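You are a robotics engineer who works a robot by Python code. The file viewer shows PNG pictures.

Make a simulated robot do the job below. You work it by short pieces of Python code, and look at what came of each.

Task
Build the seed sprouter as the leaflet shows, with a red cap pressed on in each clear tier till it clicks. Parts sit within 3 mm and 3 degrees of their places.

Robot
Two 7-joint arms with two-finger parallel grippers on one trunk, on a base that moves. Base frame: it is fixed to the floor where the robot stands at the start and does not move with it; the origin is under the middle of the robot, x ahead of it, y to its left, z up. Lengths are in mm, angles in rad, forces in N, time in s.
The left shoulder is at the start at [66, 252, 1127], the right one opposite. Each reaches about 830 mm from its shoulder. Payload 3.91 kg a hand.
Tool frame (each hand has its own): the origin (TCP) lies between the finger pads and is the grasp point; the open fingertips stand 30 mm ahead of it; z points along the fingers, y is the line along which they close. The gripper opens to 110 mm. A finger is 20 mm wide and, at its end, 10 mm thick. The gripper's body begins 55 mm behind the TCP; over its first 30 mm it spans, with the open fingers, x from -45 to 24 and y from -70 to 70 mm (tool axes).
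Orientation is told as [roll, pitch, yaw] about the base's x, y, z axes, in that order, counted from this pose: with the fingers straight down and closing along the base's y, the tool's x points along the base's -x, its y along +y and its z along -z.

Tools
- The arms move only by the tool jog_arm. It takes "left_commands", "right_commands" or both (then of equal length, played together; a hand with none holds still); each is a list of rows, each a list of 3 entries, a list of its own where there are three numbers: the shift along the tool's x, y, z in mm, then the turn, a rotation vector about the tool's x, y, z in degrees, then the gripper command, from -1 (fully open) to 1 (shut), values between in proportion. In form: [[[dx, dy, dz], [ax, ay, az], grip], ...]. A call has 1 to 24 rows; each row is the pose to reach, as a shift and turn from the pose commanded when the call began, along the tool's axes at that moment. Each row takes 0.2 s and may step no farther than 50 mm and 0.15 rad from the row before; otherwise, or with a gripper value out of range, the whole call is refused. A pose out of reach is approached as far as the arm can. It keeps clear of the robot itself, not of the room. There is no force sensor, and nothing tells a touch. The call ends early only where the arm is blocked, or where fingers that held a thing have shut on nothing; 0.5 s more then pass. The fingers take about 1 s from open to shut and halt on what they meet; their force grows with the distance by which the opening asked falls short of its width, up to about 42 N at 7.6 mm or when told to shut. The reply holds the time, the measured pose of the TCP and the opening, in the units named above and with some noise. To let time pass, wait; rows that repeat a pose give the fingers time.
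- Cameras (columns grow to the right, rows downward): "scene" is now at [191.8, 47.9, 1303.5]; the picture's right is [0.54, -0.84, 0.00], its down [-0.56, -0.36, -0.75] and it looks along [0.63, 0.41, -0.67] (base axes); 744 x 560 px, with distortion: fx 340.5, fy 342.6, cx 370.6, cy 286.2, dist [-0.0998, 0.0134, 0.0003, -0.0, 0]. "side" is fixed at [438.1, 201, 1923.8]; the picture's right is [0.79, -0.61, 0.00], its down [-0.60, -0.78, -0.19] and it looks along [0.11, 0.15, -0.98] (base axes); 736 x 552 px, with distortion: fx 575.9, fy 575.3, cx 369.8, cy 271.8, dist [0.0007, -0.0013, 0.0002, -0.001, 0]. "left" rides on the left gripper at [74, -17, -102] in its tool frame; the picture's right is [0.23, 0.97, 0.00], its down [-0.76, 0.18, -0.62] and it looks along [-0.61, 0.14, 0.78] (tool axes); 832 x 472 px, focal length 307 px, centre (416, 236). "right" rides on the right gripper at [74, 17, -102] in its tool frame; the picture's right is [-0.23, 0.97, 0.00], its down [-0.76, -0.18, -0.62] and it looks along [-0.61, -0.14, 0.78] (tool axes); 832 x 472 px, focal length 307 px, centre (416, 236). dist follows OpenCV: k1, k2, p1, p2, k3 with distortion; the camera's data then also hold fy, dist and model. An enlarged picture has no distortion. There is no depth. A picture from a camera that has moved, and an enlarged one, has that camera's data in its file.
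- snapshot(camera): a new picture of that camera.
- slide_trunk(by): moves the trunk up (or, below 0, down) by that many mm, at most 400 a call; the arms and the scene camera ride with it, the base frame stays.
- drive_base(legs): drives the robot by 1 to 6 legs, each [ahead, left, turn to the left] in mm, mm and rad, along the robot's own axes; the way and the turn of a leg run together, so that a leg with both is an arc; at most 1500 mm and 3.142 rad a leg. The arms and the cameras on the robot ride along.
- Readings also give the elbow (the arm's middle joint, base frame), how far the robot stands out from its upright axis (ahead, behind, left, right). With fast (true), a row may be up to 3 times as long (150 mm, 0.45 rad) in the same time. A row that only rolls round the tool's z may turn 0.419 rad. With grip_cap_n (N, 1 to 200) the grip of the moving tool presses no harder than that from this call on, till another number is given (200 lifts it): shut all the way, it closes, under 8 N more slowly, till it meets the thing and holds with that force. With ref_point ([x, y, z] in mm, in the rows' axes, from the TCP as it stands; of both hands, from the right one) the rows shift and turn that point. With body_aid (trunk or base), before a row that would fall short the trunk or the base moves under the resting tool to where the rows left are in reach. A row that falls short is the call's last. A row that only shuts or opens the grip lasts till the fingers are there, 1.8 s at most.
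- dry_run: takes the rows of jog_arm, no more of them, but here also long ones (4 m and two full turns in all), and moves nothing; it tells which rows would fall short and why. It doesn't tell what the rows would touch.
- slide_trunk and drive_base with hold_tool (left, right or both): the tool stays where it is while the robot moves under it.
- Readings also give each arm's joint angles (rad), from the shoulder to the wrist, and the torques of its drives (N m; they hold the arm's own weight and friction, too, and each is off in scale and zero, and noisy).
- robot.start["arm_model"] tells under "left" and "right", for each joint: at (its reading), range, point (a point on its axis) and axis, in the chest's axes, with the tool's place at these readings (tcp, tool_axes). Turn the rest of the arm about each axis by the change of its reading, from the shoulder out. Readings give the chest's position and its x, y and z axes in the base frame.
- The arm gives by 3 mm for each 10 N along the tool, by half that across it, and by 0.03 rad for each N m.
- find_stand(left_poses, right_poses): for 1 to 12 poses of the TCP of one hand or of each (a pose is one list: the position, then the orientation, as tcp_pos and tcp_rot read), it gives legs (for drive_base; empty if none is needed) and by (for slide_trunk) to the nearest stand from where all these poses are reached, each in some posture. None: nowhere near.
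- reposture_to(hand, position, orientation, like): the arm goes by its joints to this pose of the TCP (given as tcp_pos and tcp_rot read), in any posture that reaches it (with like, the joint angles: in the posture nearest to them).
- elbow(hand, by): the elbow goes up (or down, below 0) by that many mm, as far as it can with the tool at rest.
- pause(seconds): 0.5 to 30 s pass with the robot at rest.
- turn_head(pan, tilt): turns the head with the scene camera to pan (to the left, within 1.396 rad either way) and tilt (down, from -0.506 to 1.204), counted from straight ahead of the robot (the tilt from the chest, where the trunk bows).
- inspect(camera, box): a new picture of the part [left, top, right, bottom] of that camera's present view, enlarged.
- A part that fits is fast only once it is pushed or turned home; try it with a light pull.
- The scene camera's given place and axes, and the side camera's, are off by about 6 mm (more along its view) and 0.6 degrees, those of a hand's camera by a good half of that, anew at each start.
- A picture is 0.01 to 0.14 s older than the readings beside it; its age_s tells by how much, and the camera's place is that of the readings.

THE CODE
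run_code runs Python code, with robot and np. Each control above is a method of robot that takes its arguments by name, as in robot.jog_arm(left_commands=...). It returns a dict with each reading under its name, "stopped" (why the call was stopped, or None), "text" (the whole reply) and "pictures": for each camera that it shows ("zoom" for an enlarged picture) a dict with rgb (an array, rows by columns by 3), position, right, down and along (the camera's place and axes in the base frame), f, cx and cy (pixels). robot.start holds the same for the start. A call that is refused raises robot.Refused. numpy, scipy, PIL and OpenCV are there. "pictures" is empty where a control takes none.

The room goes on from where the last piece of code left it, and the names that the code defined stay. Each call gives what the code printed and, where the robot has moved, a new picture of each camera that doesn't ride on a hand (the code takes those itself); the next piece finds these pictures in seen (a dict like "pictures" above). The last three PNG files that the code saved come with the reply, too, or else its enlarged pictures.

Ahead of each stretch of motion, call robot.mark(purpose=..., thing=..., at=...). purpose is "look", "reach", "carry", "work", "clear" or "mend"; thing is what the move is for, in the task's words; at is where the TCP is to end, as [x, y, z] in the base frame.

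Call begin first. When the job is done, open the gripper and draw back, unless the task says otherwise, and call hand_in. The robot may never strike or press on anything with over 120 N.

Request:
begin()

```text
The code runs in /workdir/runs/start0.
clock: 0.0
left_tcp_pos: [287.0, 323.2, 1266.0]
left_tcp_rot: [-0.001, -0.002, 0.0]
left_grip_width: 110.1
left_joint angles: [0.576, 2.204, 0.684, 1.981, -0.632, 1.873, -2.374]
left_joint torques: [6.26, 6.93, 4.9, -6.79, -0.03, -0.05, 0.06]
left_elbow: [68.7, 509.7, 1341.8]
right_tcp_pos: [365.6, 4.3, 1205.3]
right_tcp_rot: [-0.001, 0.0, 0.0]
right_grip_width: 110.1
right_joint angles: [2.4, 0.131, -1.112, 1.656, 1.998, -2.011, 1.705]
right_joint torques: [11.87, 1.52, 9.18, -0.86, 0.08, -0.16, -0.16]
right_elbow: [375.2, -267.2, 1255.9]
trunk travel left (down, up): [-391.0, 123.0]
robot x, y, heading: [-1.9, -1.7, -0.005]
stands out: [448.0, 294.0, 590.0, 334.0]
chest position: [48.2, -0.6, 1136.6]
chest axes: [[0.8862, 0.0, -0.4633], [0.0, 1.0, 0.0], [0.4633, 0.0, 0.8862]]
head pan, tilt: [0.574, 0.73]
at 0 s; pictures: scene, side
```

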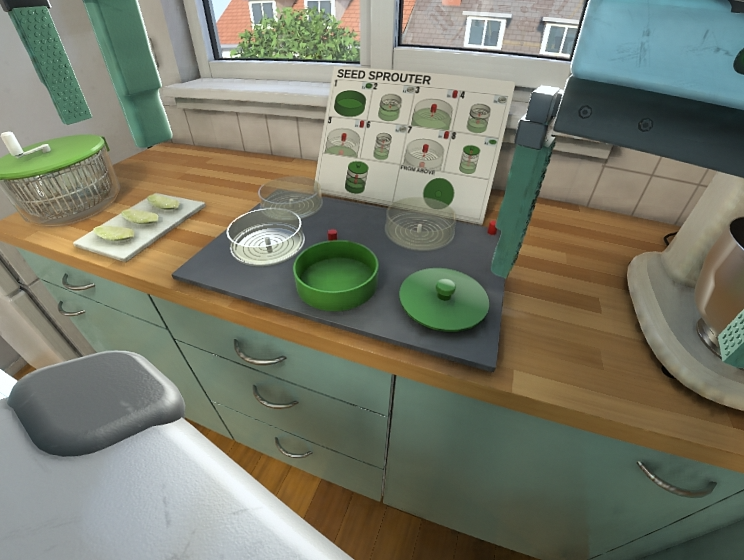

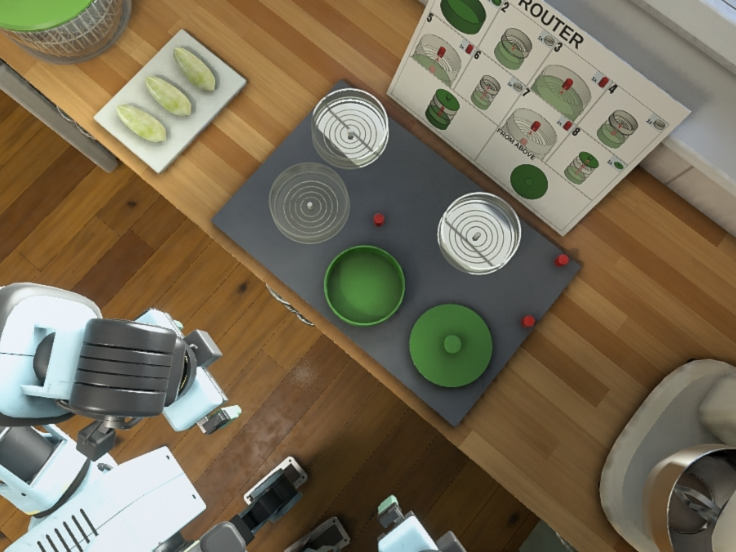

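```python
from PIL import Image
import cv2
def save(p,name):
    Image.fromarray(np.asarray(p['rgb']).astype(np.uint8)).save(name)
print(robot.start.keys())
r=robot.inspect(camera='scene',box=[310,60,520,230])
print(r['text']); z=r['pictures']['zoom']; print({k:v for k,v in z.items() if k!='rgb'}, z['rgb'].shape)
save(z,'a.png')
r=robot.inspect(camera='side',box=[380,0,700,240])
z=r['pictures']['zoom'];save(z,'b.png')
print(robot.start['arm_model'])
for k,p in robot.start['pictures'].items(): print(k,{k:v for k,v in p.items() if k!='rgb'})
```

```text
dict_keys(['stopped', 'text', 'clock', 'left_tcp_pos', 'left_tcp_rot', 'left_grip_width', 'left_joint angles', 'left_joint torques', 'left_elbow', 'right_tcp_pos', 'right_tcp_rot', 'right_grip_width', 'right_joint angles', 'right_joint torques', 'right_elbow', 'trunk travel left (down, up)', 'robot x, y, heading', 'stands out', 'chest position', 'chest axes', 'head pan, tilt', 'pictures', 'arm_model'])
3.06 times; it has an f, cx and cy of its own
{'position': array([ 191.8,   47.9, 1303.5]), 'right': array([ 0.5434, -0.8395,  0.    ]), 'down': array([-0.5596, -0.3622, -0.7454]), 'along': array([ 0.6257,  0.405 , -0.6666]), 'f': 1041.8, 'cx': 224.9, 'cy': 736.0, 'age_s': 0.035} (564, 744, 3)
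{'left': {'at': [0.57526, 2.20348, 0.68382, 1.98008, -0.63111, 1.87291, -2.37295], 'range': [[-1.15192, 2.96706], [-0.40143, 2.56563], [-2.56563, 2.56563], [0.03491, 2.51327], [-2.86234, 2.86234], [-2.00713, 2.00713], [-3.00197, 3.00197]], 'point': [[20.0, 182.0, 0.0], [20.0, 252.0, 0.0], [-12.1, 332.5, 49.5], [-75.9, 509.2, 190.6], [-34.0, 461.7, 271.6], [64.2, 323.0, 393.1], [89.7, 323.0, 344.3]], 'axis': [[0.0, -1.0, 0.0], [0.839, 0.0, 0.5441], [0.3217, -0.8064, -0.4962], [0.8702, 0.4584, -0.1808], [-0.4704, 0.6637, -0.5816], [0.616, 0.7189, 0.3221], [-0.4633, 0.0, 0.8862]], 'slides': [False, False, False, False, False, False, False], 'tcp': [152.3, 323.0, 224.7], 'tool_axes': [[-0.8862, -0.0001, -0.4633], [-0.0001, 1.0, 0.0], [0.4633, 0.0, -0.8862]]}, 'right': {'at': [2.3993, 0.13055, -1.1123, 1.65667, 1.9977, -2.00992, 1.70431], 'range': [[-1.15192, 2.96706], [-0.40143, 2.56563], [-2.56563, 2.56563], [0.03491, 2.51327], [-2.86234, 2.86234], [-2.00713, 2.00713], [-3.00197, 3.00197]], 'point': [[20.0, -182.0, 0.0], [20.0, -252.0, 0.0], [86.9, -265.0, 72.9], [235.6, -268.6, 254.7], [225.2, -182.1, 309.1], [161.7, 5.3, 376.2], [187.2, 5.3, 327.4]], 'axis': [[0.0, -1.0, 0.0], [0.7369, 0.0, -0.676], [0.6702, -0.1301, 0.7307], [-0.6998, -0.4388, 0.5637], [-0.3038, 0.897, 0.3211], [0.8783, 0.1331, 0.4593], [0.4634, 0.0001, -0.8862]], 'slides': [False, False, False, False, False, False, False], 'tcp': [249.7, 5.3, 207.8], 'tool_axes': [[-0.8862, 0.0001, -0.4634], [0.0, 1.0, 0.0001], [0.4634, 0.0001, -0.8862]]}}
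scene {'position': array([ 191.8,   47.9, 1303.5]), 'right': array([ 0.5434, -0.8395,  0.    ]), 'down': array([-0.5596, -0.3622, -0.7454]), 'along': array([ 0.6257,  0.405 , -0.6666]), 'f': 340.5, 'cx': 370.6, 'cy': 286.2, 'fy': 342.6, 'dist': array([-0.0998,  0.0134,  0.0003, -0.    ,  0.    ]), 'model': 'radial', 'age_s': 0.035}
right {'position': array([ 292.5,   22.3, 1305.8]), 'right': array([2.270e-01, 9.739e-01, 2.000e-04]), 'down': array([ 0.7618, -0.1776,  0.623 ]), 'along': array([ 0.6068, -0.1413, -0.7822]), 'f': 306.9, 'cx': 416.0, 'cy': 236.0, 'age_s': 0.034}
left {'position': array([ 213.5,  306.1, 1366.6]), 'right': array([-2.265e-01,  9.740e-01, -7.000e-04]), 'down': array([0.7622, 0.1777, 0.6224]), 'along': array([ 0.6064,  0.1405, -0.7827]), 'f': 306.9, 'cx': 416.0, 'cy': 236.0, 'age_s': 0.025}
side {'position': array([ 438.1,  201. , 1923.8]), 'right': array([ 0.7944, -0.6074,  0.    ]), 'down': array([-0.5967, -0.7804, -0.1867]), 'along': array([ 0.1134,  0.1483, -0.9824]), 'f': 575.9, 'cx': 369.8, 'cy': 271.8, 'fy': 575.3, 'dist': array([ 0.0007, -0.0013,  0.0002, -0.001 ,  0.    ]), 'model': 'radial', 'age_s': 0.016}
at 0 s; pictures: a.png, b.png
```

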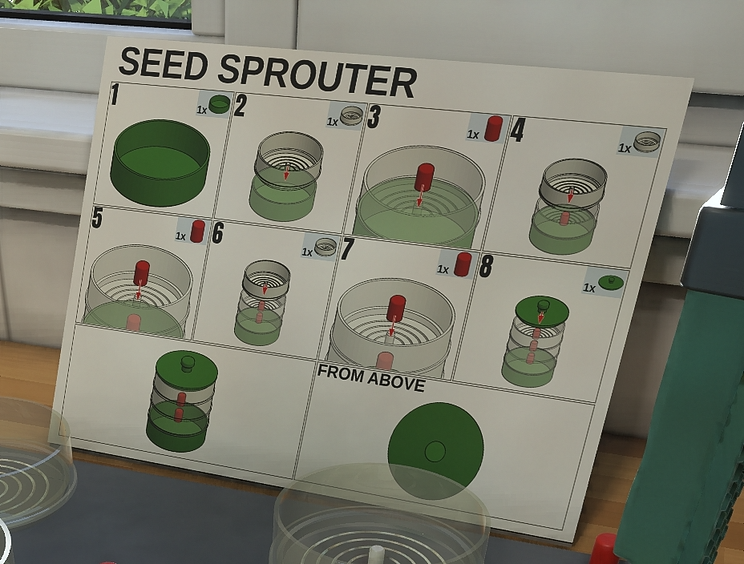

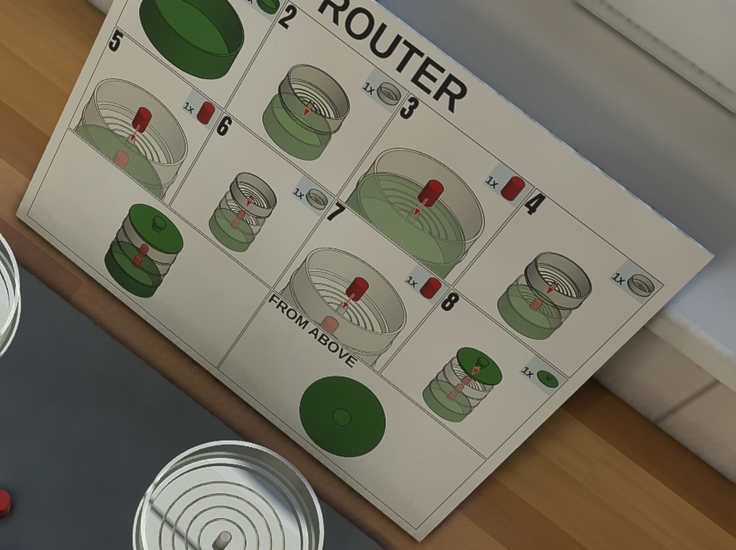

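```python
def zoom(cam,box,name=None):
    r=robot.inspect(camera=cam,box=[int(v) for v in box]); z=r['pictures']['zoom']
    if name: save(z,name)
    return z
z=zoom('scene',[325,75,420,150],'a.png')
z=zoom('scene',[405,80,510,160],'b.png')
z=zoom('scene',[318,120,418,200],'c.png')
```

```text
at 0 s; pictures: a.png, b.png, c.png
```

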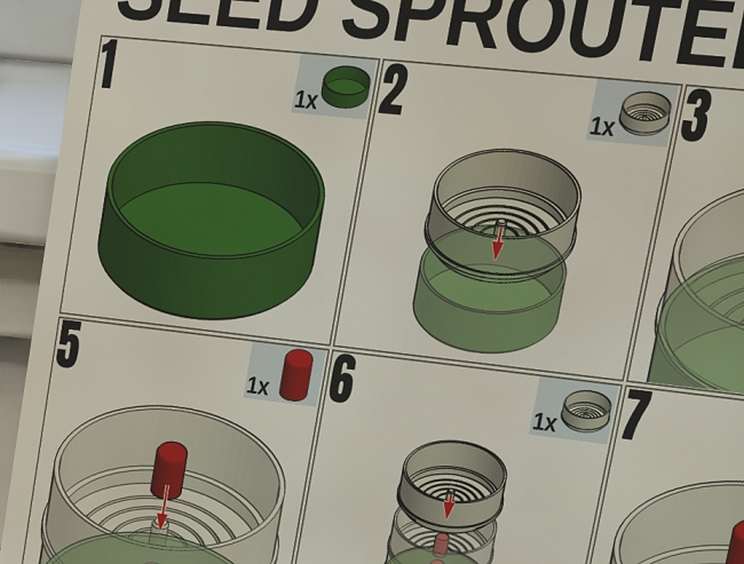

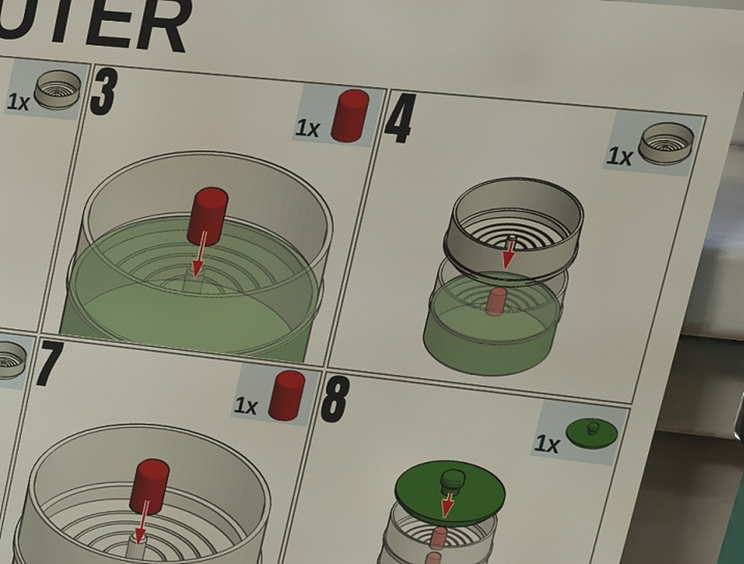

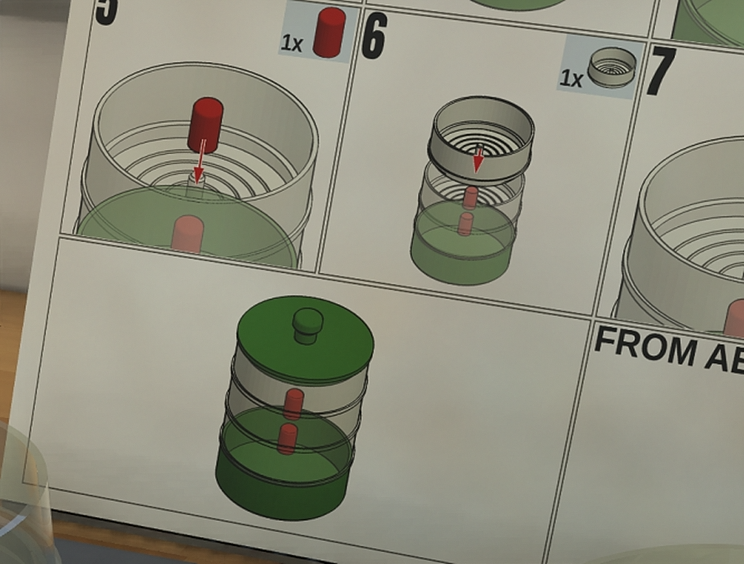

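```python
z1=zoom('scene',[215,170,395,305],'a.png')
z2=zoom('scene',[370,180,530,340],'b.png')
z3=zoom('side',[250,80,430,250],'c.png')
```

```text
at 0 s; pictures: a.png, b.png, c.png
```

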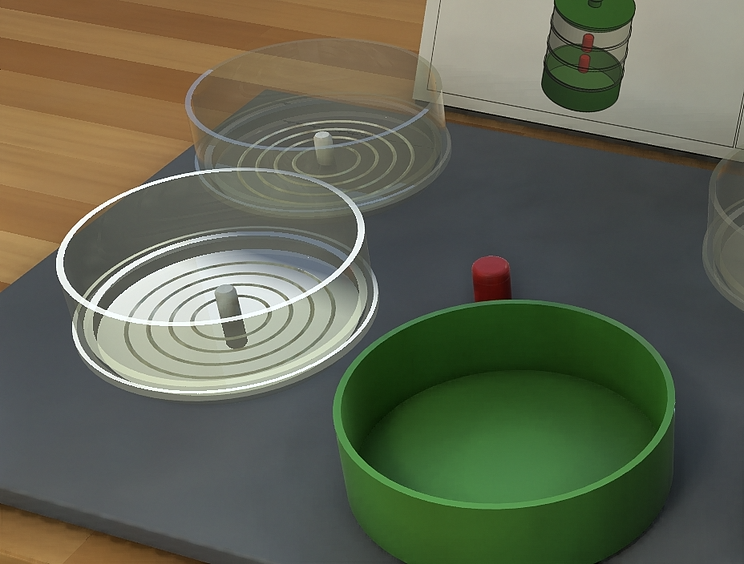

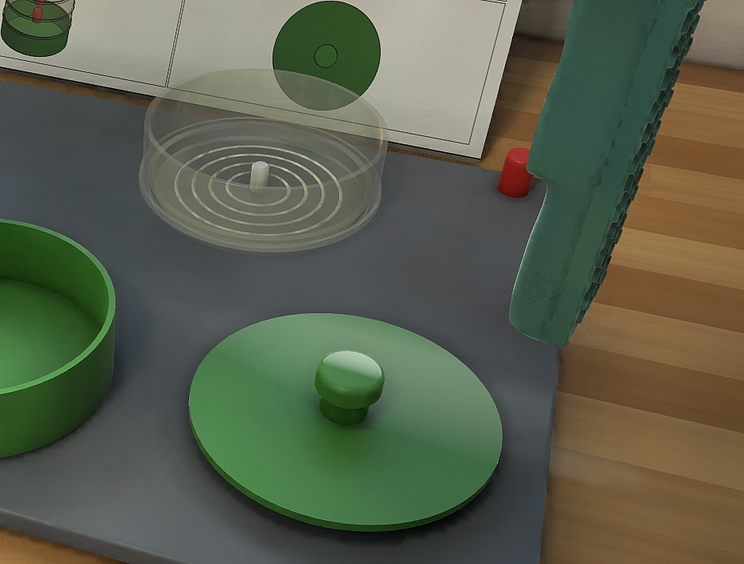

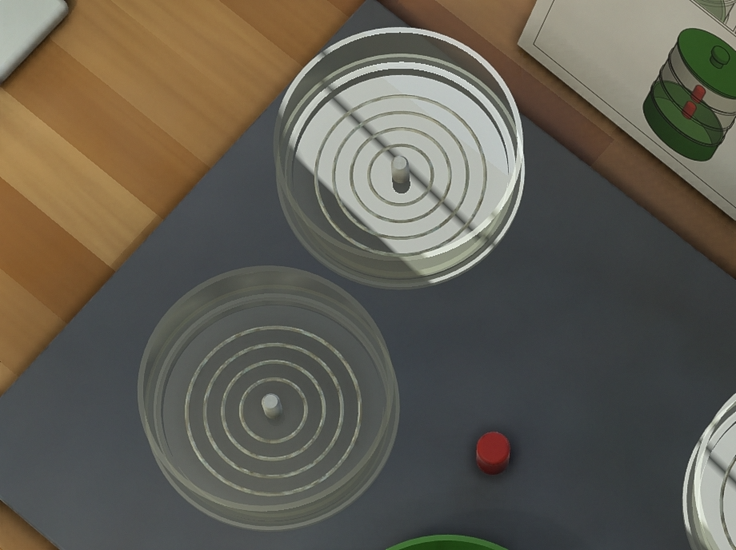

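```python
zs_base=zoom('side',[305,230,425,340],'a.png')
zc_base=zoom('scene',[280,225,392,320],'b.png')
zs_r=zoom('side',[400,180,600,400],'c.png')
for z in (zs_base,zc_base,zs_r): print({k:v for k,v in z.items() if k!='rgb'}, z['rgb'].shape)
```

```text
{'position': array([ 438.1,  201. , 1923.8]), 'right': array([ 0.7944, -0.6074,  0.    ]), 'down': array([-0.5967, -0.7804, -0.1867]), 'along': array([ 0.1134,  0.1483, -0.9824]), 'f': 2879.2, 'cx': 391.8, 'cy': 209.1, 'age_s': 0.016} (550, 736, 3)
{'position': array([ 191.8,   47.9, 1303.5]), 'right': array([ 0.5434, -0.8395,  0.    ]), 'down': array([-0.5596, -0.3622, -0.7454]), 'along': array([ 0.6257,  0.405 , -0.6666]), 'f': 2016.6, 'cx': 579.4, 'cy': 363.9, 'age_s': 0.035} (564, 744, 3)
{'position': array([ 438.1,  201. , 1923.8]), 'right': array([ 0.7944, -0.6074,  0.    ]), 'down': array([-0.5967, -0.7804, -0.1867]), 'along': array([ 0.1134,  0.1483, -0.9824]), 'f': 1438.6, 'cx': 42.3, 'cy': 229.6, 'age_s': 0.016} (550, 736, 3)
at 0 s; pictures: a.png, b.png, c.png
```

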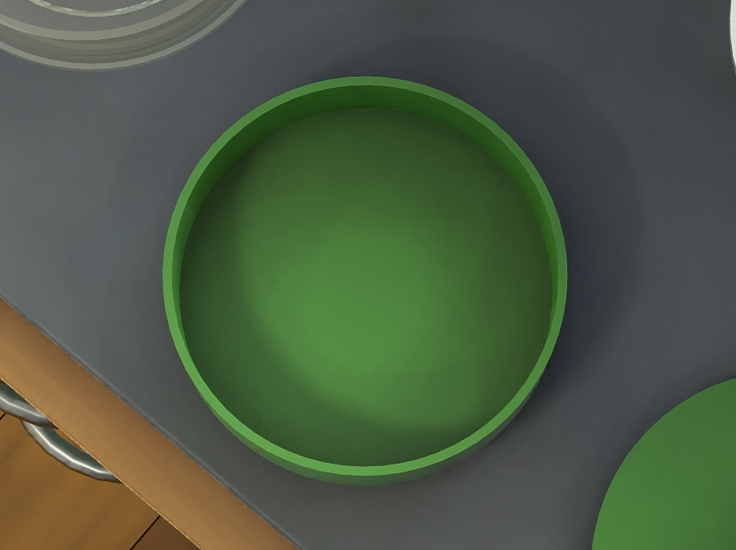

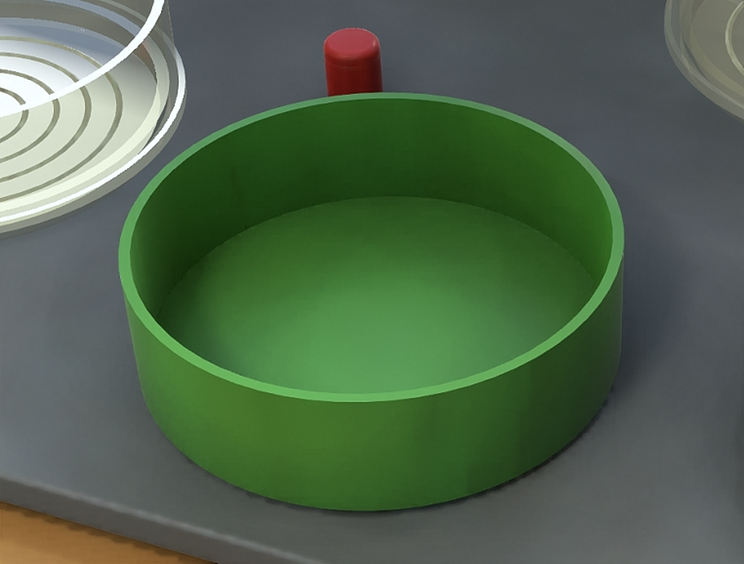

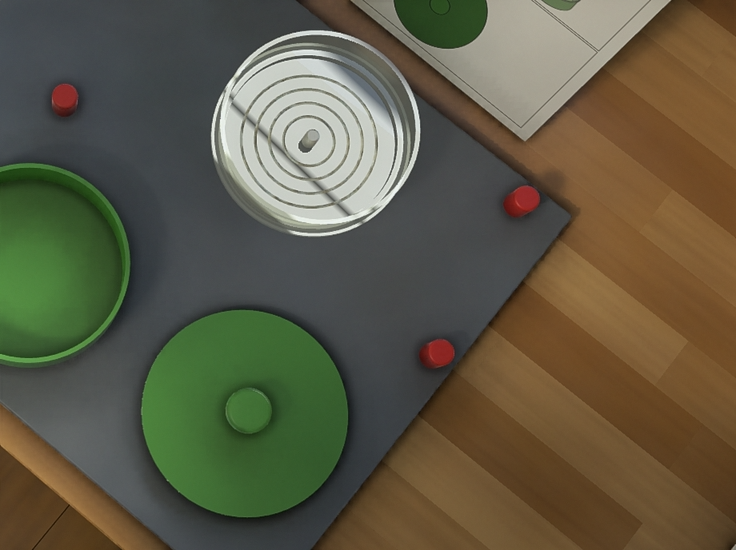

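```python
from scipy.optimize import least_squares
from scipy.spatial.transform import Rotation as Rot
def ray(p,u,v):
    if 'dist' in p and p['dist'] is not None:
        K=np.array([[p['f'],0,p['cx']],[0,p.get('fy',p['f']),p['cy']],[0,0,1]])
        x,y=cv2.undistortPoints(np.array([[[u,v]]],float),K,np.array(p['dist']))[0,0]
    else:
        x=(u-p['cx'])/p['f'];y=(v-p['cy'])/p['f']
    d=x*np.array(p['right'])+y*np.array(p['down'])+np.array(p['along'])
    return np.array(p['position'],float),d/np.linalg.norm(d)
def proj(p,X):
    X=np.atleast_2d(X)-p['position']
    z=X@p['along'];x=X@p['right']/z;y=X@p['down']/z
    if 'dist' in p and p['dist'] is not None:
        k1,k2,p1,p2,k3=p['dist'];r2=x*x+y*y;s=1+k1*r2+k2*r2**2+k3*r2**3
        x,y=x*s+2*p1*x*y+p2*(r2+2*x*x),y*s+p1*(r2+2*y*y)+2*p2*x*y
    return np.stack([x*p['f']+p['cx'],y*p.get('fy',p['f'])+p['cy']],1)
def tri(*obs):
    A=np.zeros((3,3));b=np.zeros(3);R=[]
    for p,u,v in obs:
        o,d=ray(p,u,v);M=np.eye(3)-np.outer(d,d);A+=M;b+=M@o;R.append((o,M))
    X=np.linalg.solve(A,b)
    return X,[round(float(np.linalg.norm(M@(X-o))),2) for o,M in R]
def onz(p,u,v,z):
    o,d=ray(p,u,v);return o+d*(z-o[2])/d[2]
np.set_printoptions(precision=2,suppress=True,linewidth=150)
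print('cap1 top',tri((z3,493,446),(z1,491,266)))
print('pegA top',tri((z3,270,401),(z1,226,289)))
print('pegB top',tri((z3,400,162),(z1,322,134)))
print('pegC top',tri((zs_r,312,135),(z2,259,165)))
print('knob top',tri((zs_r,249,410),(z2,350,370)))
print('cap2 top',tri((zs_r,526,197),(z2,518,155)))
print('cap3', onz(zs_r,440,351,880))
def ell(p,pts,z):
    P=np.array([onz(p,u,v,z)[:2] for u,v in pts]);
    r=least_squares(lambda c:np.linalg.norm(P-c[:2],axis=1)-c[2],[*P.mean(0),70]);return r.x,r.fun
for zz in (880,890,900,910,920):
    print(zz,ell(zs_base,[(163,275),(567,275),(365,76),(365,476)],zz),ell(zc_base,[(119,252),(624,232),(380,93),(360,402)],zz))
```

```text
cap1 top (array([623.54, 416.63, 941.36]), [0.49, 0.49])
pegA top (array([541.88, 512.34, 939.13]), [0.17, 0.17])
pegB top (array([683.21, 581.64, 938.57]), [0.33, 0.33])
pegC top (array([744.91, 287.86, 937.34]), [0.37, 0.37])
knob top (array([585.61, 164.59, 954.59]), [0.98, 0.98])
cap2 top (array([834.46, 162.64, 939.75]), [0.12, 0.12])
cap3 [733.68 111.62 880.  ]
880 (array([536.16, 345.45,  74.35]), array([-0.13, -0.13,  0.13,  0.13])) (array([607.09, 400.14,  84.7 ]), array([ 0.51,  0.5 , -0.47, -0.53]))
890 (array([535.22, 344.07,  73.64]), array([-0.13, -0.13,  0.12,  0.13])) (array([597.29, 391.82,  82.7 ]), array([ 0.5 ,  0.48, -0.46, -0.52]))
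900 (array([534.29, 342.69,  72.93]), array([-0.12, -0.12,  0.12,  0.13])) (array([587.48, 383.5 ,  80.7 ]), array([ 0.48,  0.47, -0.45, -0.5 ]))
910 (array([533.35, 341.3 ,  72.21]), array([-0.12, -0.12,  0.12,  0.12])) (array([577.67, 375.18,  78.7 ]), array([ 0.47,  0.46, -0.44, -0.49]))
920 (array([532.41, 339.92,  71.5 ]), array([-0.12, -0.12,  0.12,  0.12])) (array([567.87, 366.87,  76.7 ]), array([ 0.46,  0.45, -0.43, -0.48]))
at 0 s; pictures: none, as the robot has not moved
```

```python
def snap(cam,name=None):
    r=robot.snapshot(camera=cam);p=r['pictures'][cam]
    if name: save(p,name)
    return p
hl0=snap('left','a.png');hr0=snap('right','b.png')
z=zoom('side',[130,290,470,552],'c.png')
```

```text
at 0 s; pictures: a.png, b.png, c.png
```

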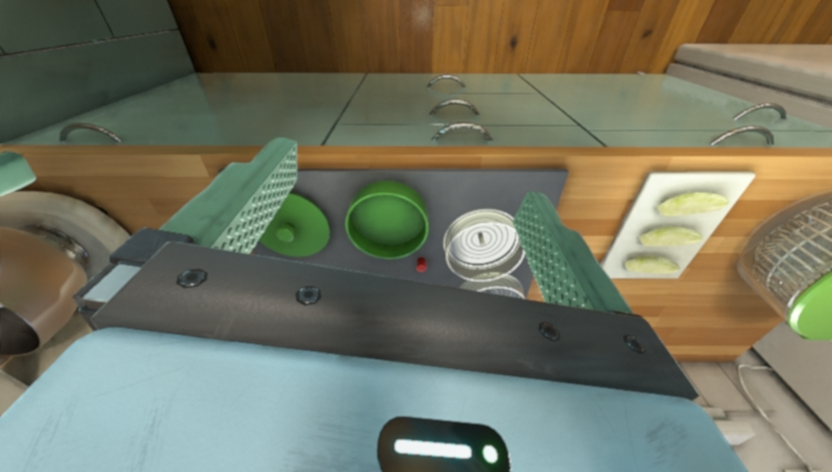

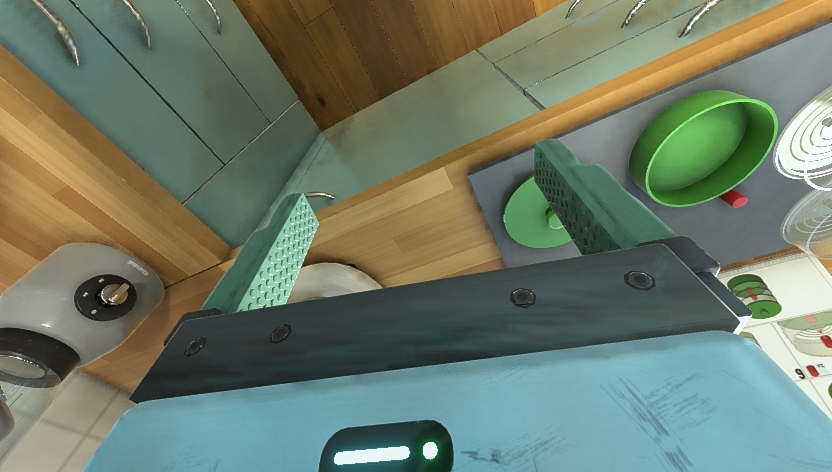

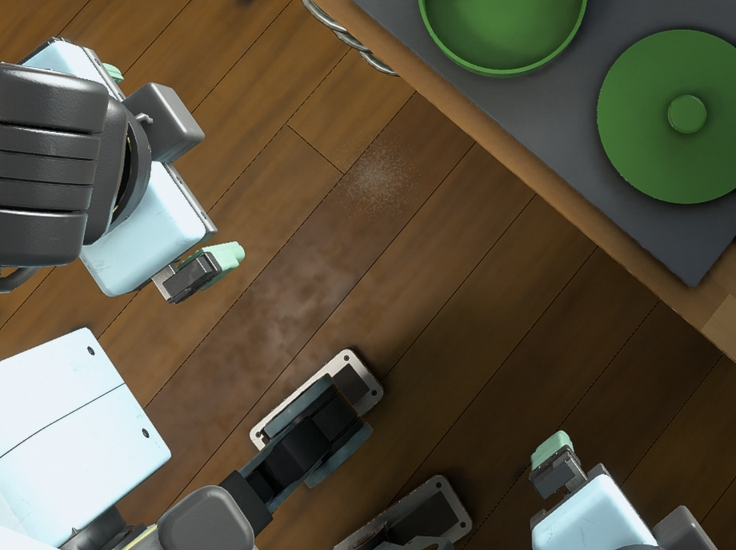

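```python
S0=robot.start['pictures']['side'];C0=robot.start['pictures']['scene']
for n,(u,v) in dict(m1=(456,425),m2=(213,221),m3=(582,265),m4=(342,80),e1=(300,312),e2=(550,517),e3=(120,168),l1=(388,94),l2=(562,236)).items(): print(n,onz(S0,u,v,908))
print('leaflet top right',tri((S0,691,112),(C0,515,82)))
print('cap3',onz(zs_r,440,351,940))
L=[[542,580,965,0,0,0.0],[683,650,965,0,0,0.0],[528,402,1010,0,0,0],[528,402,1130,0,0,0]]
R=[[834,163,955,0,0,0.3],[717,117,955,0,0,0.3],[623,417,955,0,0,0.8],[528,334,1000,0,0,0.8],[528,334,1170,0,0,0.8],[586,165,960,0,0,0.5]]
print(robot.find_stand(left_poses=L,right_poses=R)['text'])
print(robot.find_stand(left_poses=L+[[745,356,965,0,0,0]],right_poses=R)['text'])
print(robot.find_stand(left_poses=L+[[745,356,965,0,0,0]]+[r[:5]+[0] for r in R])['text'])
print(robot.find_stand(right_poses=R)['text'])
```

```text
m1 [510.42  52.86 908.  ]
m2 [385.48 603.17 908.  ]
m3 [866.61 132.1  908.  ]
m4 [740.68 684.24 908.  ]
e1 [413.08 371.79 908.  ]
e2 [ 541.31 -157.39  908.  ]
e3 [306.29 792.14 908.  ]
l1 [792.96 607.76 908.  ]
l2 [873.34 194.72 908.  ]
leaflet top right (array([1023.86,  222.3 , 1170.12]), [0.26, 0.26])
cap3 [716.69 116.76 940.  ]
legs: [[225.0, 300.0, 0.0], [0.0, 0.0, 0.262]]
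by: 100.0
legs: [[225.0, 150.0, 0.0], [0.0, 0.0, 0.262]]
by: 0.0
legs: [[225.0, 0.0, 0.0]]
by: 0.0
legs: [[225.0, 150.0, 0.0], [0.0, 0.0, 0.524]]
by: 0.0
at 0 s; pictures: scene, side
```

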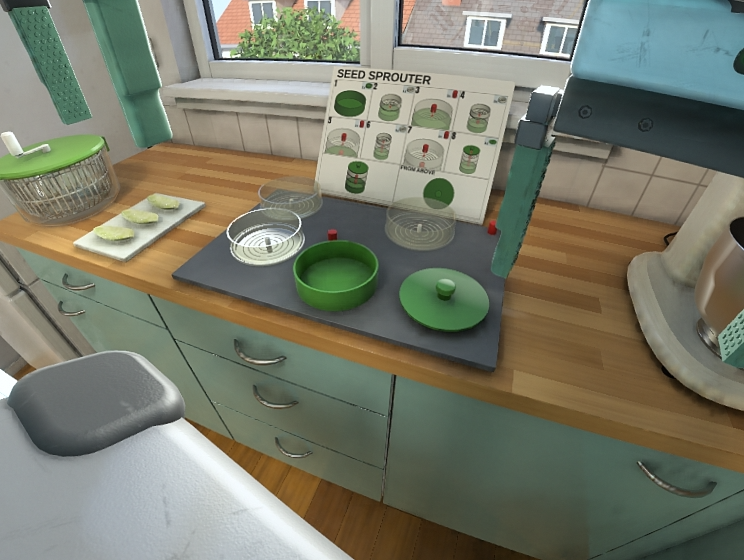

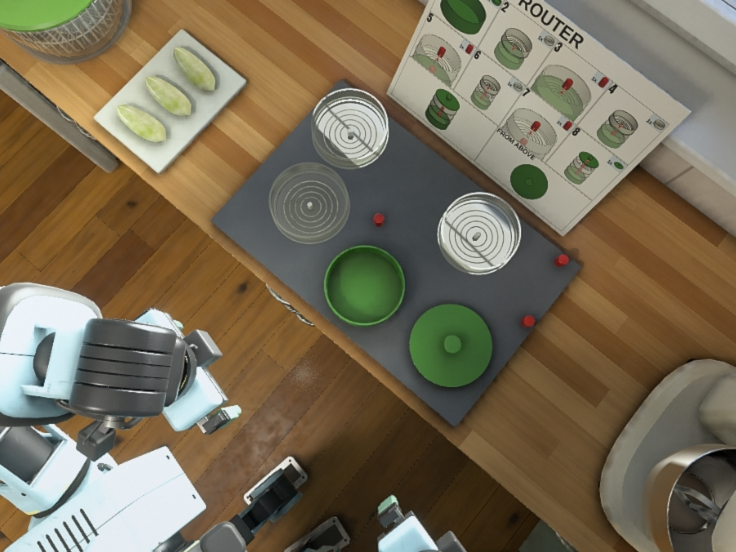

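```python
AM=robot.start['arm_model']
R0=np.diag([-1.,1,-1])
def rpy2R(rpy): return Rot.from_euler('xyz',rpy).as_matrix()@R0
def R2rpy(R): return Rot.from_matrix(R@R0).as_euler('xyz')
def fk(h,q,allp=False):
    m=AM[h];R=np.eye(3);t=np.zeros(3);P=[]
    for i in range(7):
        a=np.array(m['axis'][i]);a=a/np.linalg.norm(a);p=np.array(m['point'][i])
        P.append(R@p+t)
        Ri=Rot.from_rotvec(a*(q[i]-m['at'][i])).as_matrix()
        t=t+R@(p-Ri@p);R=R@Ri
    out=(R@np.array(m['tcp'])+t,R@np.array(m['tool_axes']).T)
    return out+(np.array(P),) if allp else out
st=robot.start
CH=np.array(st['chest axes']).T;CP=np.array(st['chest position'])
for h in('left','right'):
    p,R=fk(h,st[h+'_joint angles']);print(CH@p+CP,R2rpy(CH@R))
def ik(h,pos,R,q0,cp,ch,w=0.02):
    rg=np.array(AM[h]['range']);pl=ch.T@(np.array(pos)-cp);Rl=ch.T@R
    mid=rg.mean(1);hw=(rg[:,1]-rg[:,0])/2
    def f(q):
        p,Rq=fk(h,q)
        return np.r_[(p-pl)/100,Rot.from_matrix(Rq@Rl.T).as_rotvec()*2,w*(q-q0),0.03*((q-mid)/hw)**5]
    r=least_squares(f,np.clip(q0,rg[:,0]+1e-3,rg[:,1]-1e-3),bounds=(rg[:,0],rg[:,1]))
    q=r.x;p,Rq,P=fk(h,q,True)
    return q,np.linalg.norm(p-pl),np.minimum(q-rg[:,0],rg[:,1]-q).min(),ch@P[3]+cp
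TH=0.225;nv=np.array([np.cos(TH),np.sin(TH),0]);tv=np.array([-np.sin(TH),np.cos(TH),0])
def stand(n,t,hd,dz=0):
    Rz=Rot.from_euler('z',hd).as_matrix();return n*nv+t*tv+Rz@CP+[0,0,dz],Rz@CH
cp,ch=stand(190,190,TH)
for h,name,pos in [('left','A',[542,512,965]),('left','B',[683,582,965]),('left','C',[745,288,965]),('left','S1',[528,334,1010]),('left','S3',[528,334,1130]),
    ('right','c1',[623,417,955]),('right','c2',[834,163,955]),('right','c3',[717,117,955]),('right','s1',[528,334,1000]),('right','s3',[528,334,1170]),('right','lid',[586,165,965])]:
    for yaw in (-0.8,-0.4,0,0.4,0.8):
        y=TH+yaw;R=rpy2R([0,0,y]);p=np.array(pos,float)
        if h=='left': p=p+67*R[:,1]
        q,e,m,el=ik(h,p,R,np.array(st[h+'_joint angles']),cp,ch)
        print(h,name,yaw,q,round(e,1),round(m,2),el.round())
```

```text
[ 287.13  322.38 1265.19] [ 0. -0. -0.]
[ 365.9     4.38 1205.47] [-0. -0. -0.]
left A -0.8 [-0.63  2.38  1.04  1.84 -1.3   1.3  -2.99] 0.1 0.02 [ 337.  746. 1230.]
left A -0.4 [-0.51  2.35  0.9   1.93 -1.26  1.23 -2.59] 0.0 0.22 [ 316.  751. 1250.]
left A 0 [-0.42  2.32  0.81  2.04 -1.26  1.18 -2.16] 0.0 0.24 [ 299.  755. 1263.]
left A 0.4 [-0.36  2.31  0.77  2.14 -1.26  1.15 -1.69] 0.0 0.25 [ 289.  756. 1271.]
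left A 0.8 [-0.35  2.33  0.78  2.22 -1.28  1.14 -1.2 ] 0.0 0.24 [ 289.  753. 1277.]
left B -0.8 [-0.92  2.52  1.36  1.36 -1.57  1.43 -3.  ] 29.1 0.0 [ 390.  717. 1169.]
left B -0.4 [-0.91  2.53  1.33  1.17 -1.38  1.5  -3.  ] 0.5 0.0 [ 393.  714. 1172.]
left B 0 [-0.73  2.5   1.03  1.33 -1.2   1.35 -2.58] 0.1 0.06 [ 374.  721. 1213.]
left B 0.4 [-0.65  2.47  0.95  1.47 -1.19  1.29 -2.11] 0.1 0.1 [ 358.  729. 1228.]
left B 0.8 [-0.61  2.45  0.92  1.58 -1.19  1.26 -1.63] 0.1 0.11 [ 351.  731. 1238.]
left C -0.8 [-1.08  2.57  1.57  1.66 -1.62  1.07 -2.84] 121.5 0.0 [ 404.  705. 1130.]
left C -0.4 [-1.07  2.57  1.57  1.68 -1.6   1.13 -2.43] 105.8 0.0 [ 404.  705. 1132.]
left C 0 [-1.06  2.57  1.57  1.72 -1.59  1.17 -1.99] 94.7 0.0 [ 404.  705. 1135.]
left C 0.4 [-1.06  2.57  1.57  1.78 -1.58  1.19 -1.53] 90.1 0.0 [ 404.  705. 1136.]
left C 0.8 [-1.06  2.57  1.57  1.83 -1.59  1.17 -1.08] 92.6 0.0 [ 404.  705. 1136.]
left S1 -0.8 [-0.9   2.57  1.57  1.98 -1.4   1.48 -2.53] 24.5 0.0 [ 399.  704. 1183.]
left S1 -0.4 [-0.88  2.57  1.57  2.03 -1.38  1.52 -2.09] 14.2 0.0 [ 398.  704. 1187.]
left S1 0 [-0.87  2.57  1.56  2.1  -1.36  1.53 -1.61] 9.1 0.0 [ 397.  704. 1192.]
left S1 0.4 [-0.85  2.57  1.56  2.18 -1.34  1.51 -1.14] 10.5 0.0 [ 396.  704. 1197.]
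left S1 0.8 [-0.84  2.57  1.57  2.25 -1.33  1.46 -0.67] 18.1 0.0 [ 395.  703. 1201.]
left S3 -0.8 [-0.61  2.57  1.57  1.87 -1.12  1.55 -2.62] 31.0 0.0 [ 372.  698. 1262.]
left S3 -0.4 [-0.59  2.57  1.57  1.91 -1.09  1.59 -2.18] 20.0 0.0 [ 369.  697. 1269.]
left S3 0 [-0.56  2.57  1.57  1.97 -1.05  1.59 -1.72] 13.8 0.0 [ 365.  696. 1277.]
left S3 0.4 [-0.52  2.57  1.57  2.04 -1.01  1.56 -1.26] 13.8 0.0 [ 359.  695. 1286.]
left S3 0.8 [-0.49  2.57  1.57  2.1  -0.98  1.5  -0.81] 19.9 0.0 [ 354.  694. 1294.]
right c1 -0.8 [ 2.12 -0.04 -1.61  1.25  1.65 -1.55  2.09] 0.0 0.36 [ 576.  112. 1148.]
right c1 -0.4 [ 2.12 -0.04 -1.61  1.25  1.64 -1.56  1.69] 0.0 0.36 [ 576.  112. 1147.]
right c1 0 [ 2.11 -0.04 -1.6   1.25  1.64 -1.56  1.29] 0.0 0.36 [ 576.  112. 1147.]
right c1 0.4 [ 2.11 -0.04 -1.6   1.25  1.64 -1.56  0.89] 0.0 0.36 [ 576.  112. 1146.]
right c1 0.8 [ 2.11 -0.04 -1.6   1.25  1.63 -1.56  0.49] 0.0 0.36 [ 576.  112. 1146.]
right c2 -0.8 [ 2.09  0.4  -1.59  0.97  1.6  -1.59  1.36] 0.0 0.42 [ 596.  -33. 1139.]
right c2 -0.4 [ 2.09  0.4  -1.59  0.97  1.6  -1.59  0.96] 0.0 0.42 [ 596.  -33. 1139.]
right c2 0 [ 2.09  0.4  -1.59  0.97  1.6  -1.59  0.56] 0.0 0.42 [ 596.  -33. 1138.]
right c2 0.4 [ 2.09  0.4  -1.58  0.97  1.6  -1.59  0.16] 0.0 0.42 [ 596.  -33. 1138.]
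right c2 0.8 [ 2.09  0.4  -1.58  0.97  1.6  -1.59 -0.24] 0.1 0.42 [ 596.  -34. 1138.]
right c3 -0.8 [ 2.09  0.77 -1.58  1.69  1.6  -1.59  1.72] 0.0 0.42 [ 563. -151. 1138.]
right c3 -0.4 [ 2.09  0.77 -1.57  1.69  1.6  -1.59  1.32] 0.0 0.41 [ 563. -151. 1137.]
right c3 0 [ 2.09  0.77 -1.57  1.69  1.6  -1.59  0.92] 0.0 0.41 [ 563. -151. 1137.]
right c3 0.4 [ 2.09  0.77 -1.57  1.69  1.6  -1.59  0.52] 0.0 0.41 [ 564. -151. 1137.]
right c3 0.8 [ 2.09  0.77 -1.57  1.69  1.6  -1.6   0.12] 0.0 0.41 [ 564. -151. 1137.]
right s1 -0.8 [ 2.25  0.2  -1.58  1.85  1.76 -1.55  2.44] 0.0 0.46 [ 590.   32. 1191.]
right s1 -0.4 [ 2.22  0.2  -1.56  1.85  1.75 -1.57  2.05] 0.0 0.44 [ 591.   32. 1184.]
right s1 0 [ 2.21  0.2  -1.55  1.85  1.74 -1.58  1.65] 0.0 0.42 [ 591.   32. 1181.]
right s1 0.4 [ 2.21  0.2  -1.54  1.85  1.73 -1.59  1.25] 0.0 0.42 [ 592.   32. 1179.]
right s1 0.8 [ 2.2   0.2  -1.53  1.85  1.73 -1.6   0.85] 0.0 0.41 [ 592.   32. 1177.]
right s3 -0.8 [ 2.57  0.17 -1.46  1.61  2.09 -1.74  2.31] 0.0 0.27 [ 551.   33. 1294.]
right s3 -0.4 [ 2.55  0.17 -1.43  1.61  2.07 -1.76  1.92] 0.0 0.25 [ 553.   35. 1289.]
right s3 0 [ 2.53  0.17 -1.42  1.61  2.06 -1.77  1.53] 0.0 0.24 [ 555.   36. 1285.]
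right s3 0.4 [ 2.52  0.17 -1.4   1.61  2.05 -1.78  1.13] 0.0 0.23 [ 557.   37. 1282.]
right s3 0.8 [ 2.51  0.16 -1.39  1.61  2.04 -1.79  0.74] 0.0 0.22 [ 558.   38. 1280.]
right lid -0.8 [ 2.13  0.74 -1.57  2.12  1.65 -1.59  2.18] 0.0 0.39 [ 567. -143. 1148.]
right lid -0.4 [ 2.12  0.74 -1.56  2.12  1.64 -1.59  1.78] 0.0 0.39 [ 567. -143. 1146.]
right lid 0 [ 2.12  0.74 -1.56  2.12  1.64 -1.6   1.38] 0.0 0.39 [ 567. -143. 1145.]
right lid 0.4 [ 2.11  0.74 -1.55  2.12  1.64 -1.6   0.98] 0.0 0.39 [ 567. -143. 1144.]
right lid 0.8 [ 2.11  0.74 -1.55  2.12  1.64 -1.6   0.58] 0.0 0.39 [ 567. -143. 1144.]
at 0 s; pictures: none, as the robot has not moved
```

```python
def zoom_at(cam,X,half,name=None,ref=None):
    ref=ref or snap(cam)
    u,v=proj(ref,np.array(X,float))[0];H,W=ref['rgb'].shape[:2]
    hw=half;hh=half*H/W
    u=min(max(u,hw),W-hw);v=min(max(v,hh),H-hh)
    z=zoom(cam,[u-hw,v-hh,u+hw,v+hh],name);z['cam']=cam;return z
OBJ=dict(base=[528,334,940],A=[542,512,938],B=[683,582,938],C=[745,288,938],lid=[586,165,935],c1=[623.5,416.6,928],c2=[834.5,162.6,928],c3=[716.7,116.8,928])
V0={}
for k,X in OBJ.items():
    V0['scene',k]=zoom_at('scene',X,62,ref=C0);V0['side',k]=zoom_at('side',X,66,ref=S0)
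save(V0['scene','A'],'a.png');save(V0['scene','C'],'b.png')
fz0=zoom('right',[240,100,640,330],'c.png')
```

```text
at 0 s; pictures: a.png, b.png, c.png
```

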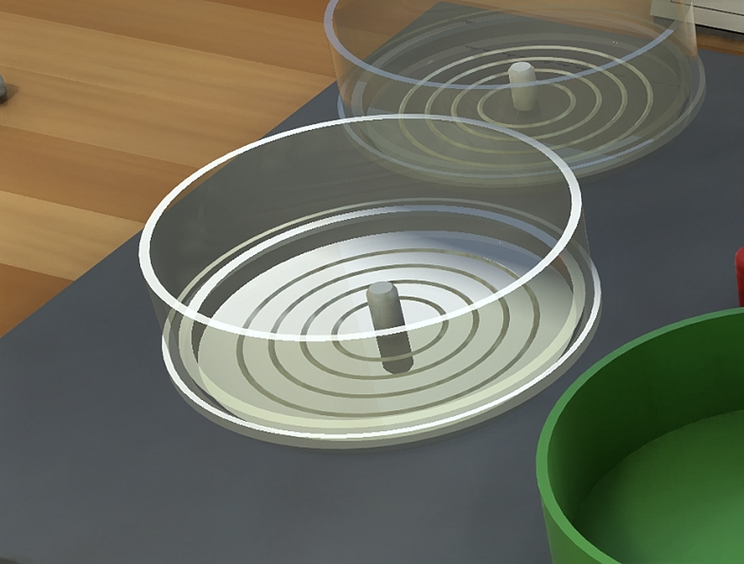

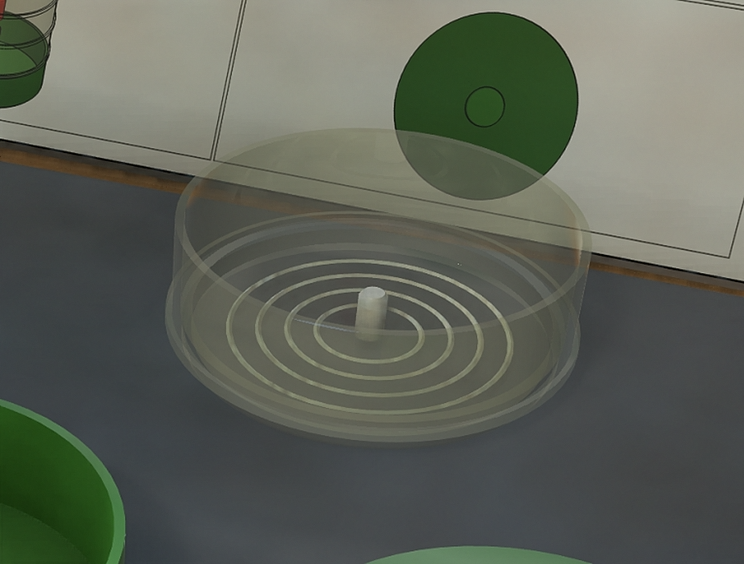

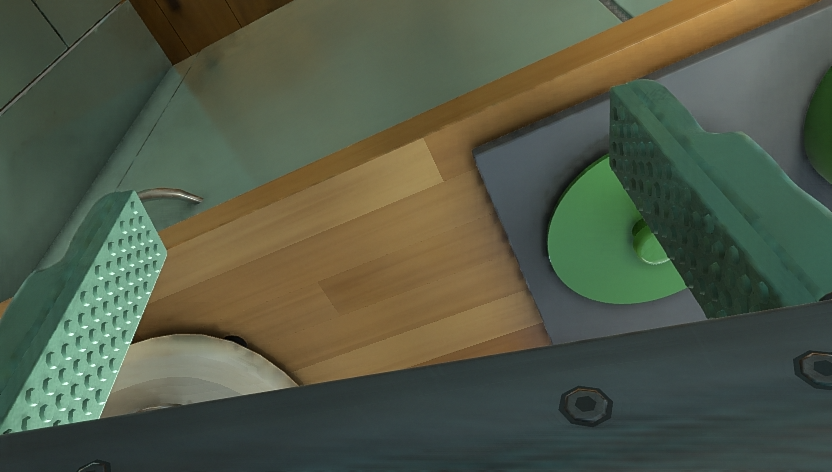

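```python
from scipy.ndimage import map_coordinates, gaussian_filter
def circ(c,r,ang,Rm=None):
    P=np.stack([r*np.cos(ang),r*np.sin(ang),0*ang],1)
    if Rm is not None: P=P@Rm.T
    return P+np.array(c,float)
def overlay(p,circles,name=None,pts=None,scale=1,n=72):
    im=np.ascontiguousarray(np.asarray(p['rgb']).astype(np.uint8)).copy()
    if scale!=1: im=cv2.resize(im,None,fx=scale,fy=scale,interpolation=cv2.INTER_CUBIC)
    cols=[(255,0,0),(0,255,255),(255,255,0),(255,0,255),(0,0,255),(255,128,0)]
    for i,cc in enumerate(circles):
        uv=proj(p,circ(cc[0],cc[1],np.linspace(0,2*np.pi,n,endpoint=False),cc[2] if len(cc)>2 else None))
        for u,v in uv:
            if abs(u)<5000 and abs(v)<5000: cv2.circle(im,(int(round((u+.5)*scale-.5)),int(round((v+.5)*scale-.5))),1,cols[i%6],-1)
    if pts is not None:
        for u,v in pts: cv2.circle(im,(int(round((u+.5)*scale-.5)),int(round((v+.5)*scale-.5))),1,(0,255,0),-1)
    if name: Image.fromarray(im).save(name)
    return im
def edges(p,c,r,k=6,pol=0,n=120,Rm=None,chan=None,thr=2.0,ang=None):
    im=np.asarray(p['rgb']).astype(float)
    g=im.mean(2) if chan is None else im@np.array(chan,float)
    g=gaussian_filter(g,0.8);H,W=g.shape
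    a=np.linspace(0,2*np.pi,n,endpoint=False) if ang is None else ang
    uv=proj(p,circ(c,r,a,Rm));t=proj(p,circ(c,r,a+1e-3,Rm))-uv;t/=np.linalg.norm(t,axis=1)[:,None]
    nn=np.stack([t[:,1],-t[:,0]],1);o=proj(p,circ(c,r+.5,a,Rm))-uv;nn*=np.sign((nn*o).sum(1))[:,None]
    s=np.arange(-k,k+.01,.25);out=[]
    for q,m,tt in zip(uv,nn,t):
        if not(k+2<q[0]<W-k-3 and k+2<q[1]<H-k-3): continue
        pr=np.mean([map_coordinates(g,[q[1]+s*m[1]+d*tt[1],q[0]+s*m[0]+d*tt[0]],order=1) for d in(-2,-1,0,1,2)],0)
        gr=gaussian_filter(np.gradient(pr,.25),1.5);gr=np.abs(gr) if pol==0 else gr*pol
        i=gr.argmax()
        if gr[i]>thr and 1<i<len(s)-2: out.append(q+s[i]*m)
    return np.array(out).reshape(-1,2)
def rays(p,uv):
    uv=np.asarray(uv,float)
    if 'dist' in p: return np.array([ray(p,*q)[1] for q in uv])
    return np.outer((uv[:,0]-p['cx'])/p['f'],p['right'])+np.outer((uv[:,1]-p['cy'])/p['f'],p['down'])+p['along']
def cres(p,uv,c,r,nz=np.array([0,0,1.])):
    # residual in pixels
    c=np.array(c,float)
    def f(uv):
        D=rays(p,uv);P=p['position']+D*(((c-p['position'])@nz)/(D@nz))[:,None];return np.linalg.norm(P-c,axis=1)-r
    f0=f(uv);g=np.hypot(f(uv+[.5,0])-f0,f(uv+[0,.5])-f0)*2
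    return f0/g
def fit1(p,c,r,ks=(14,6,3),free_r=True,**kw):
    c=np.array(c,float)
    for k in ks:
        E=edges(p,c,r,k=k,**kw)
        s=least_squares(lambda x:cres(p,E,[x[0],x[1],c[2]],x[2] if free_r else r),[c[0],c[1],r],loss='cauchy',f_scale=max(.5,k/6))
        c[:2]=s.x[:2];r=s.x[2]
    ok=np.abs(s.fun)<1
    return c,r,E[ok],float(np.std(s.fun[ok]))
def fitN(obs,c,r):
    s=least_squares(lambda x:np.concatenate([cres(p,E,x[:3],x[3]) for p,E in obs]),[*c,r],loss='soft_l1');return s.x,np.std(s.fun)
G=[-.5,1,-.5]
a=fit1(V0['side','base'],[528.5,334.3,960],68.6,pol=-1,chan=G,ang=np.linspace(-0.8,2.6,80));print(a[0],a[1],len(a[2]),a[3])
b=fit1(V0['scene','base'],[528.5,333.6,960],68.6,pol=-1,ks=(5,3),chan=[0,1,0]);print(b[0],b[1],len(b[2]),b[3])
print(fitN([(V0['side','base'],a[2]),(V0['scene','base'],b[2])],a[0],a[1]))
a=fit1(V0['side','base'],[528.5,334.3,960],65.6,pol=1,ks=(5,3),chan=[0,1,0]);print(a[0],a[1],len(a[2]),a[3])
b=fit1(V0['scene','base'],[528.5,333.6,960],65.6,pol=1,ks=(5,3),chan=[0,1,0]);print(b[0],b[1],len(b[2]),b[3])
print(fitN([(V0['side','base'],a[2]),(V0['scene','base'],b[2])],a[0],a[1]))
p=V0['scene','A']
def zr(p,xy,pts,z0,r0):
    s=least_squares(lambda x:cres(p,np.array(pts,float),[*xy,x[0]],x[1]),[z0,r0]);return s.x,s.fun
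A=[541.9,512.3]
print('rim out',zr(p,A,[(139,250),(582,200),(400,114),(315,341)],965,68))
print('flange top',zr(p,A,[(162,340),(601,292),(420,198),(340,439)],925,71))
print('floor',zr(p,A,[(198,345),(574,303),(420,231)],918,62))
print('ring4',zr(p,A,[(240,340),(536,308),(410,249),(365,406)],918,50))
print('base bottom',zr(zc_base,[528.5,334],[(365,511),(139,380),(619,360)],912,68))
overlay(p,[([*A,966],68.6),([*A,966],65.6),([*A,924],71),([*A,920],71),([*A,912],64)],'a.png',scale=2)
```

```text
[528.59 334.53 960.  ] 68.68130901112978 80 0.08583994222241963
[528.92 333.99 960.  ] 68.97401686882776 67 0.6172968983423168
(array([528.53, 334.13, 960.11,  68.9 ]), np.float64(0.8366899081249302))
[528.61 334.54 960.  ] 65.53995528058773 118 0.1200842424246162
[528.94 333.96 960.  ] 65.84687364411165 79 0.647933112820239
(array([528.73, 334.41, 959.89,  65.62]), np.float64(1.0568809878452157))
rim out (array([966.1 ,  69.18]), array([ 1.52, -0.05, -1.86, -1.15]))
flange top (array([931.15,  71.3 ]), array([ 2.51, -1.45, -1.81, -0.47]))
floor (array([923.28,  61.91]), array([ 4.08, -2.99, -2.17]))
ring4 (array([925.29,  48.01]), array([ 3.06,  0.56, -3.93, -2.68]))
base bottom (array([921.68,  69.15]), array([-0.  , -0.01,  0.01]))
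at 0 s; pictures: a.png
```

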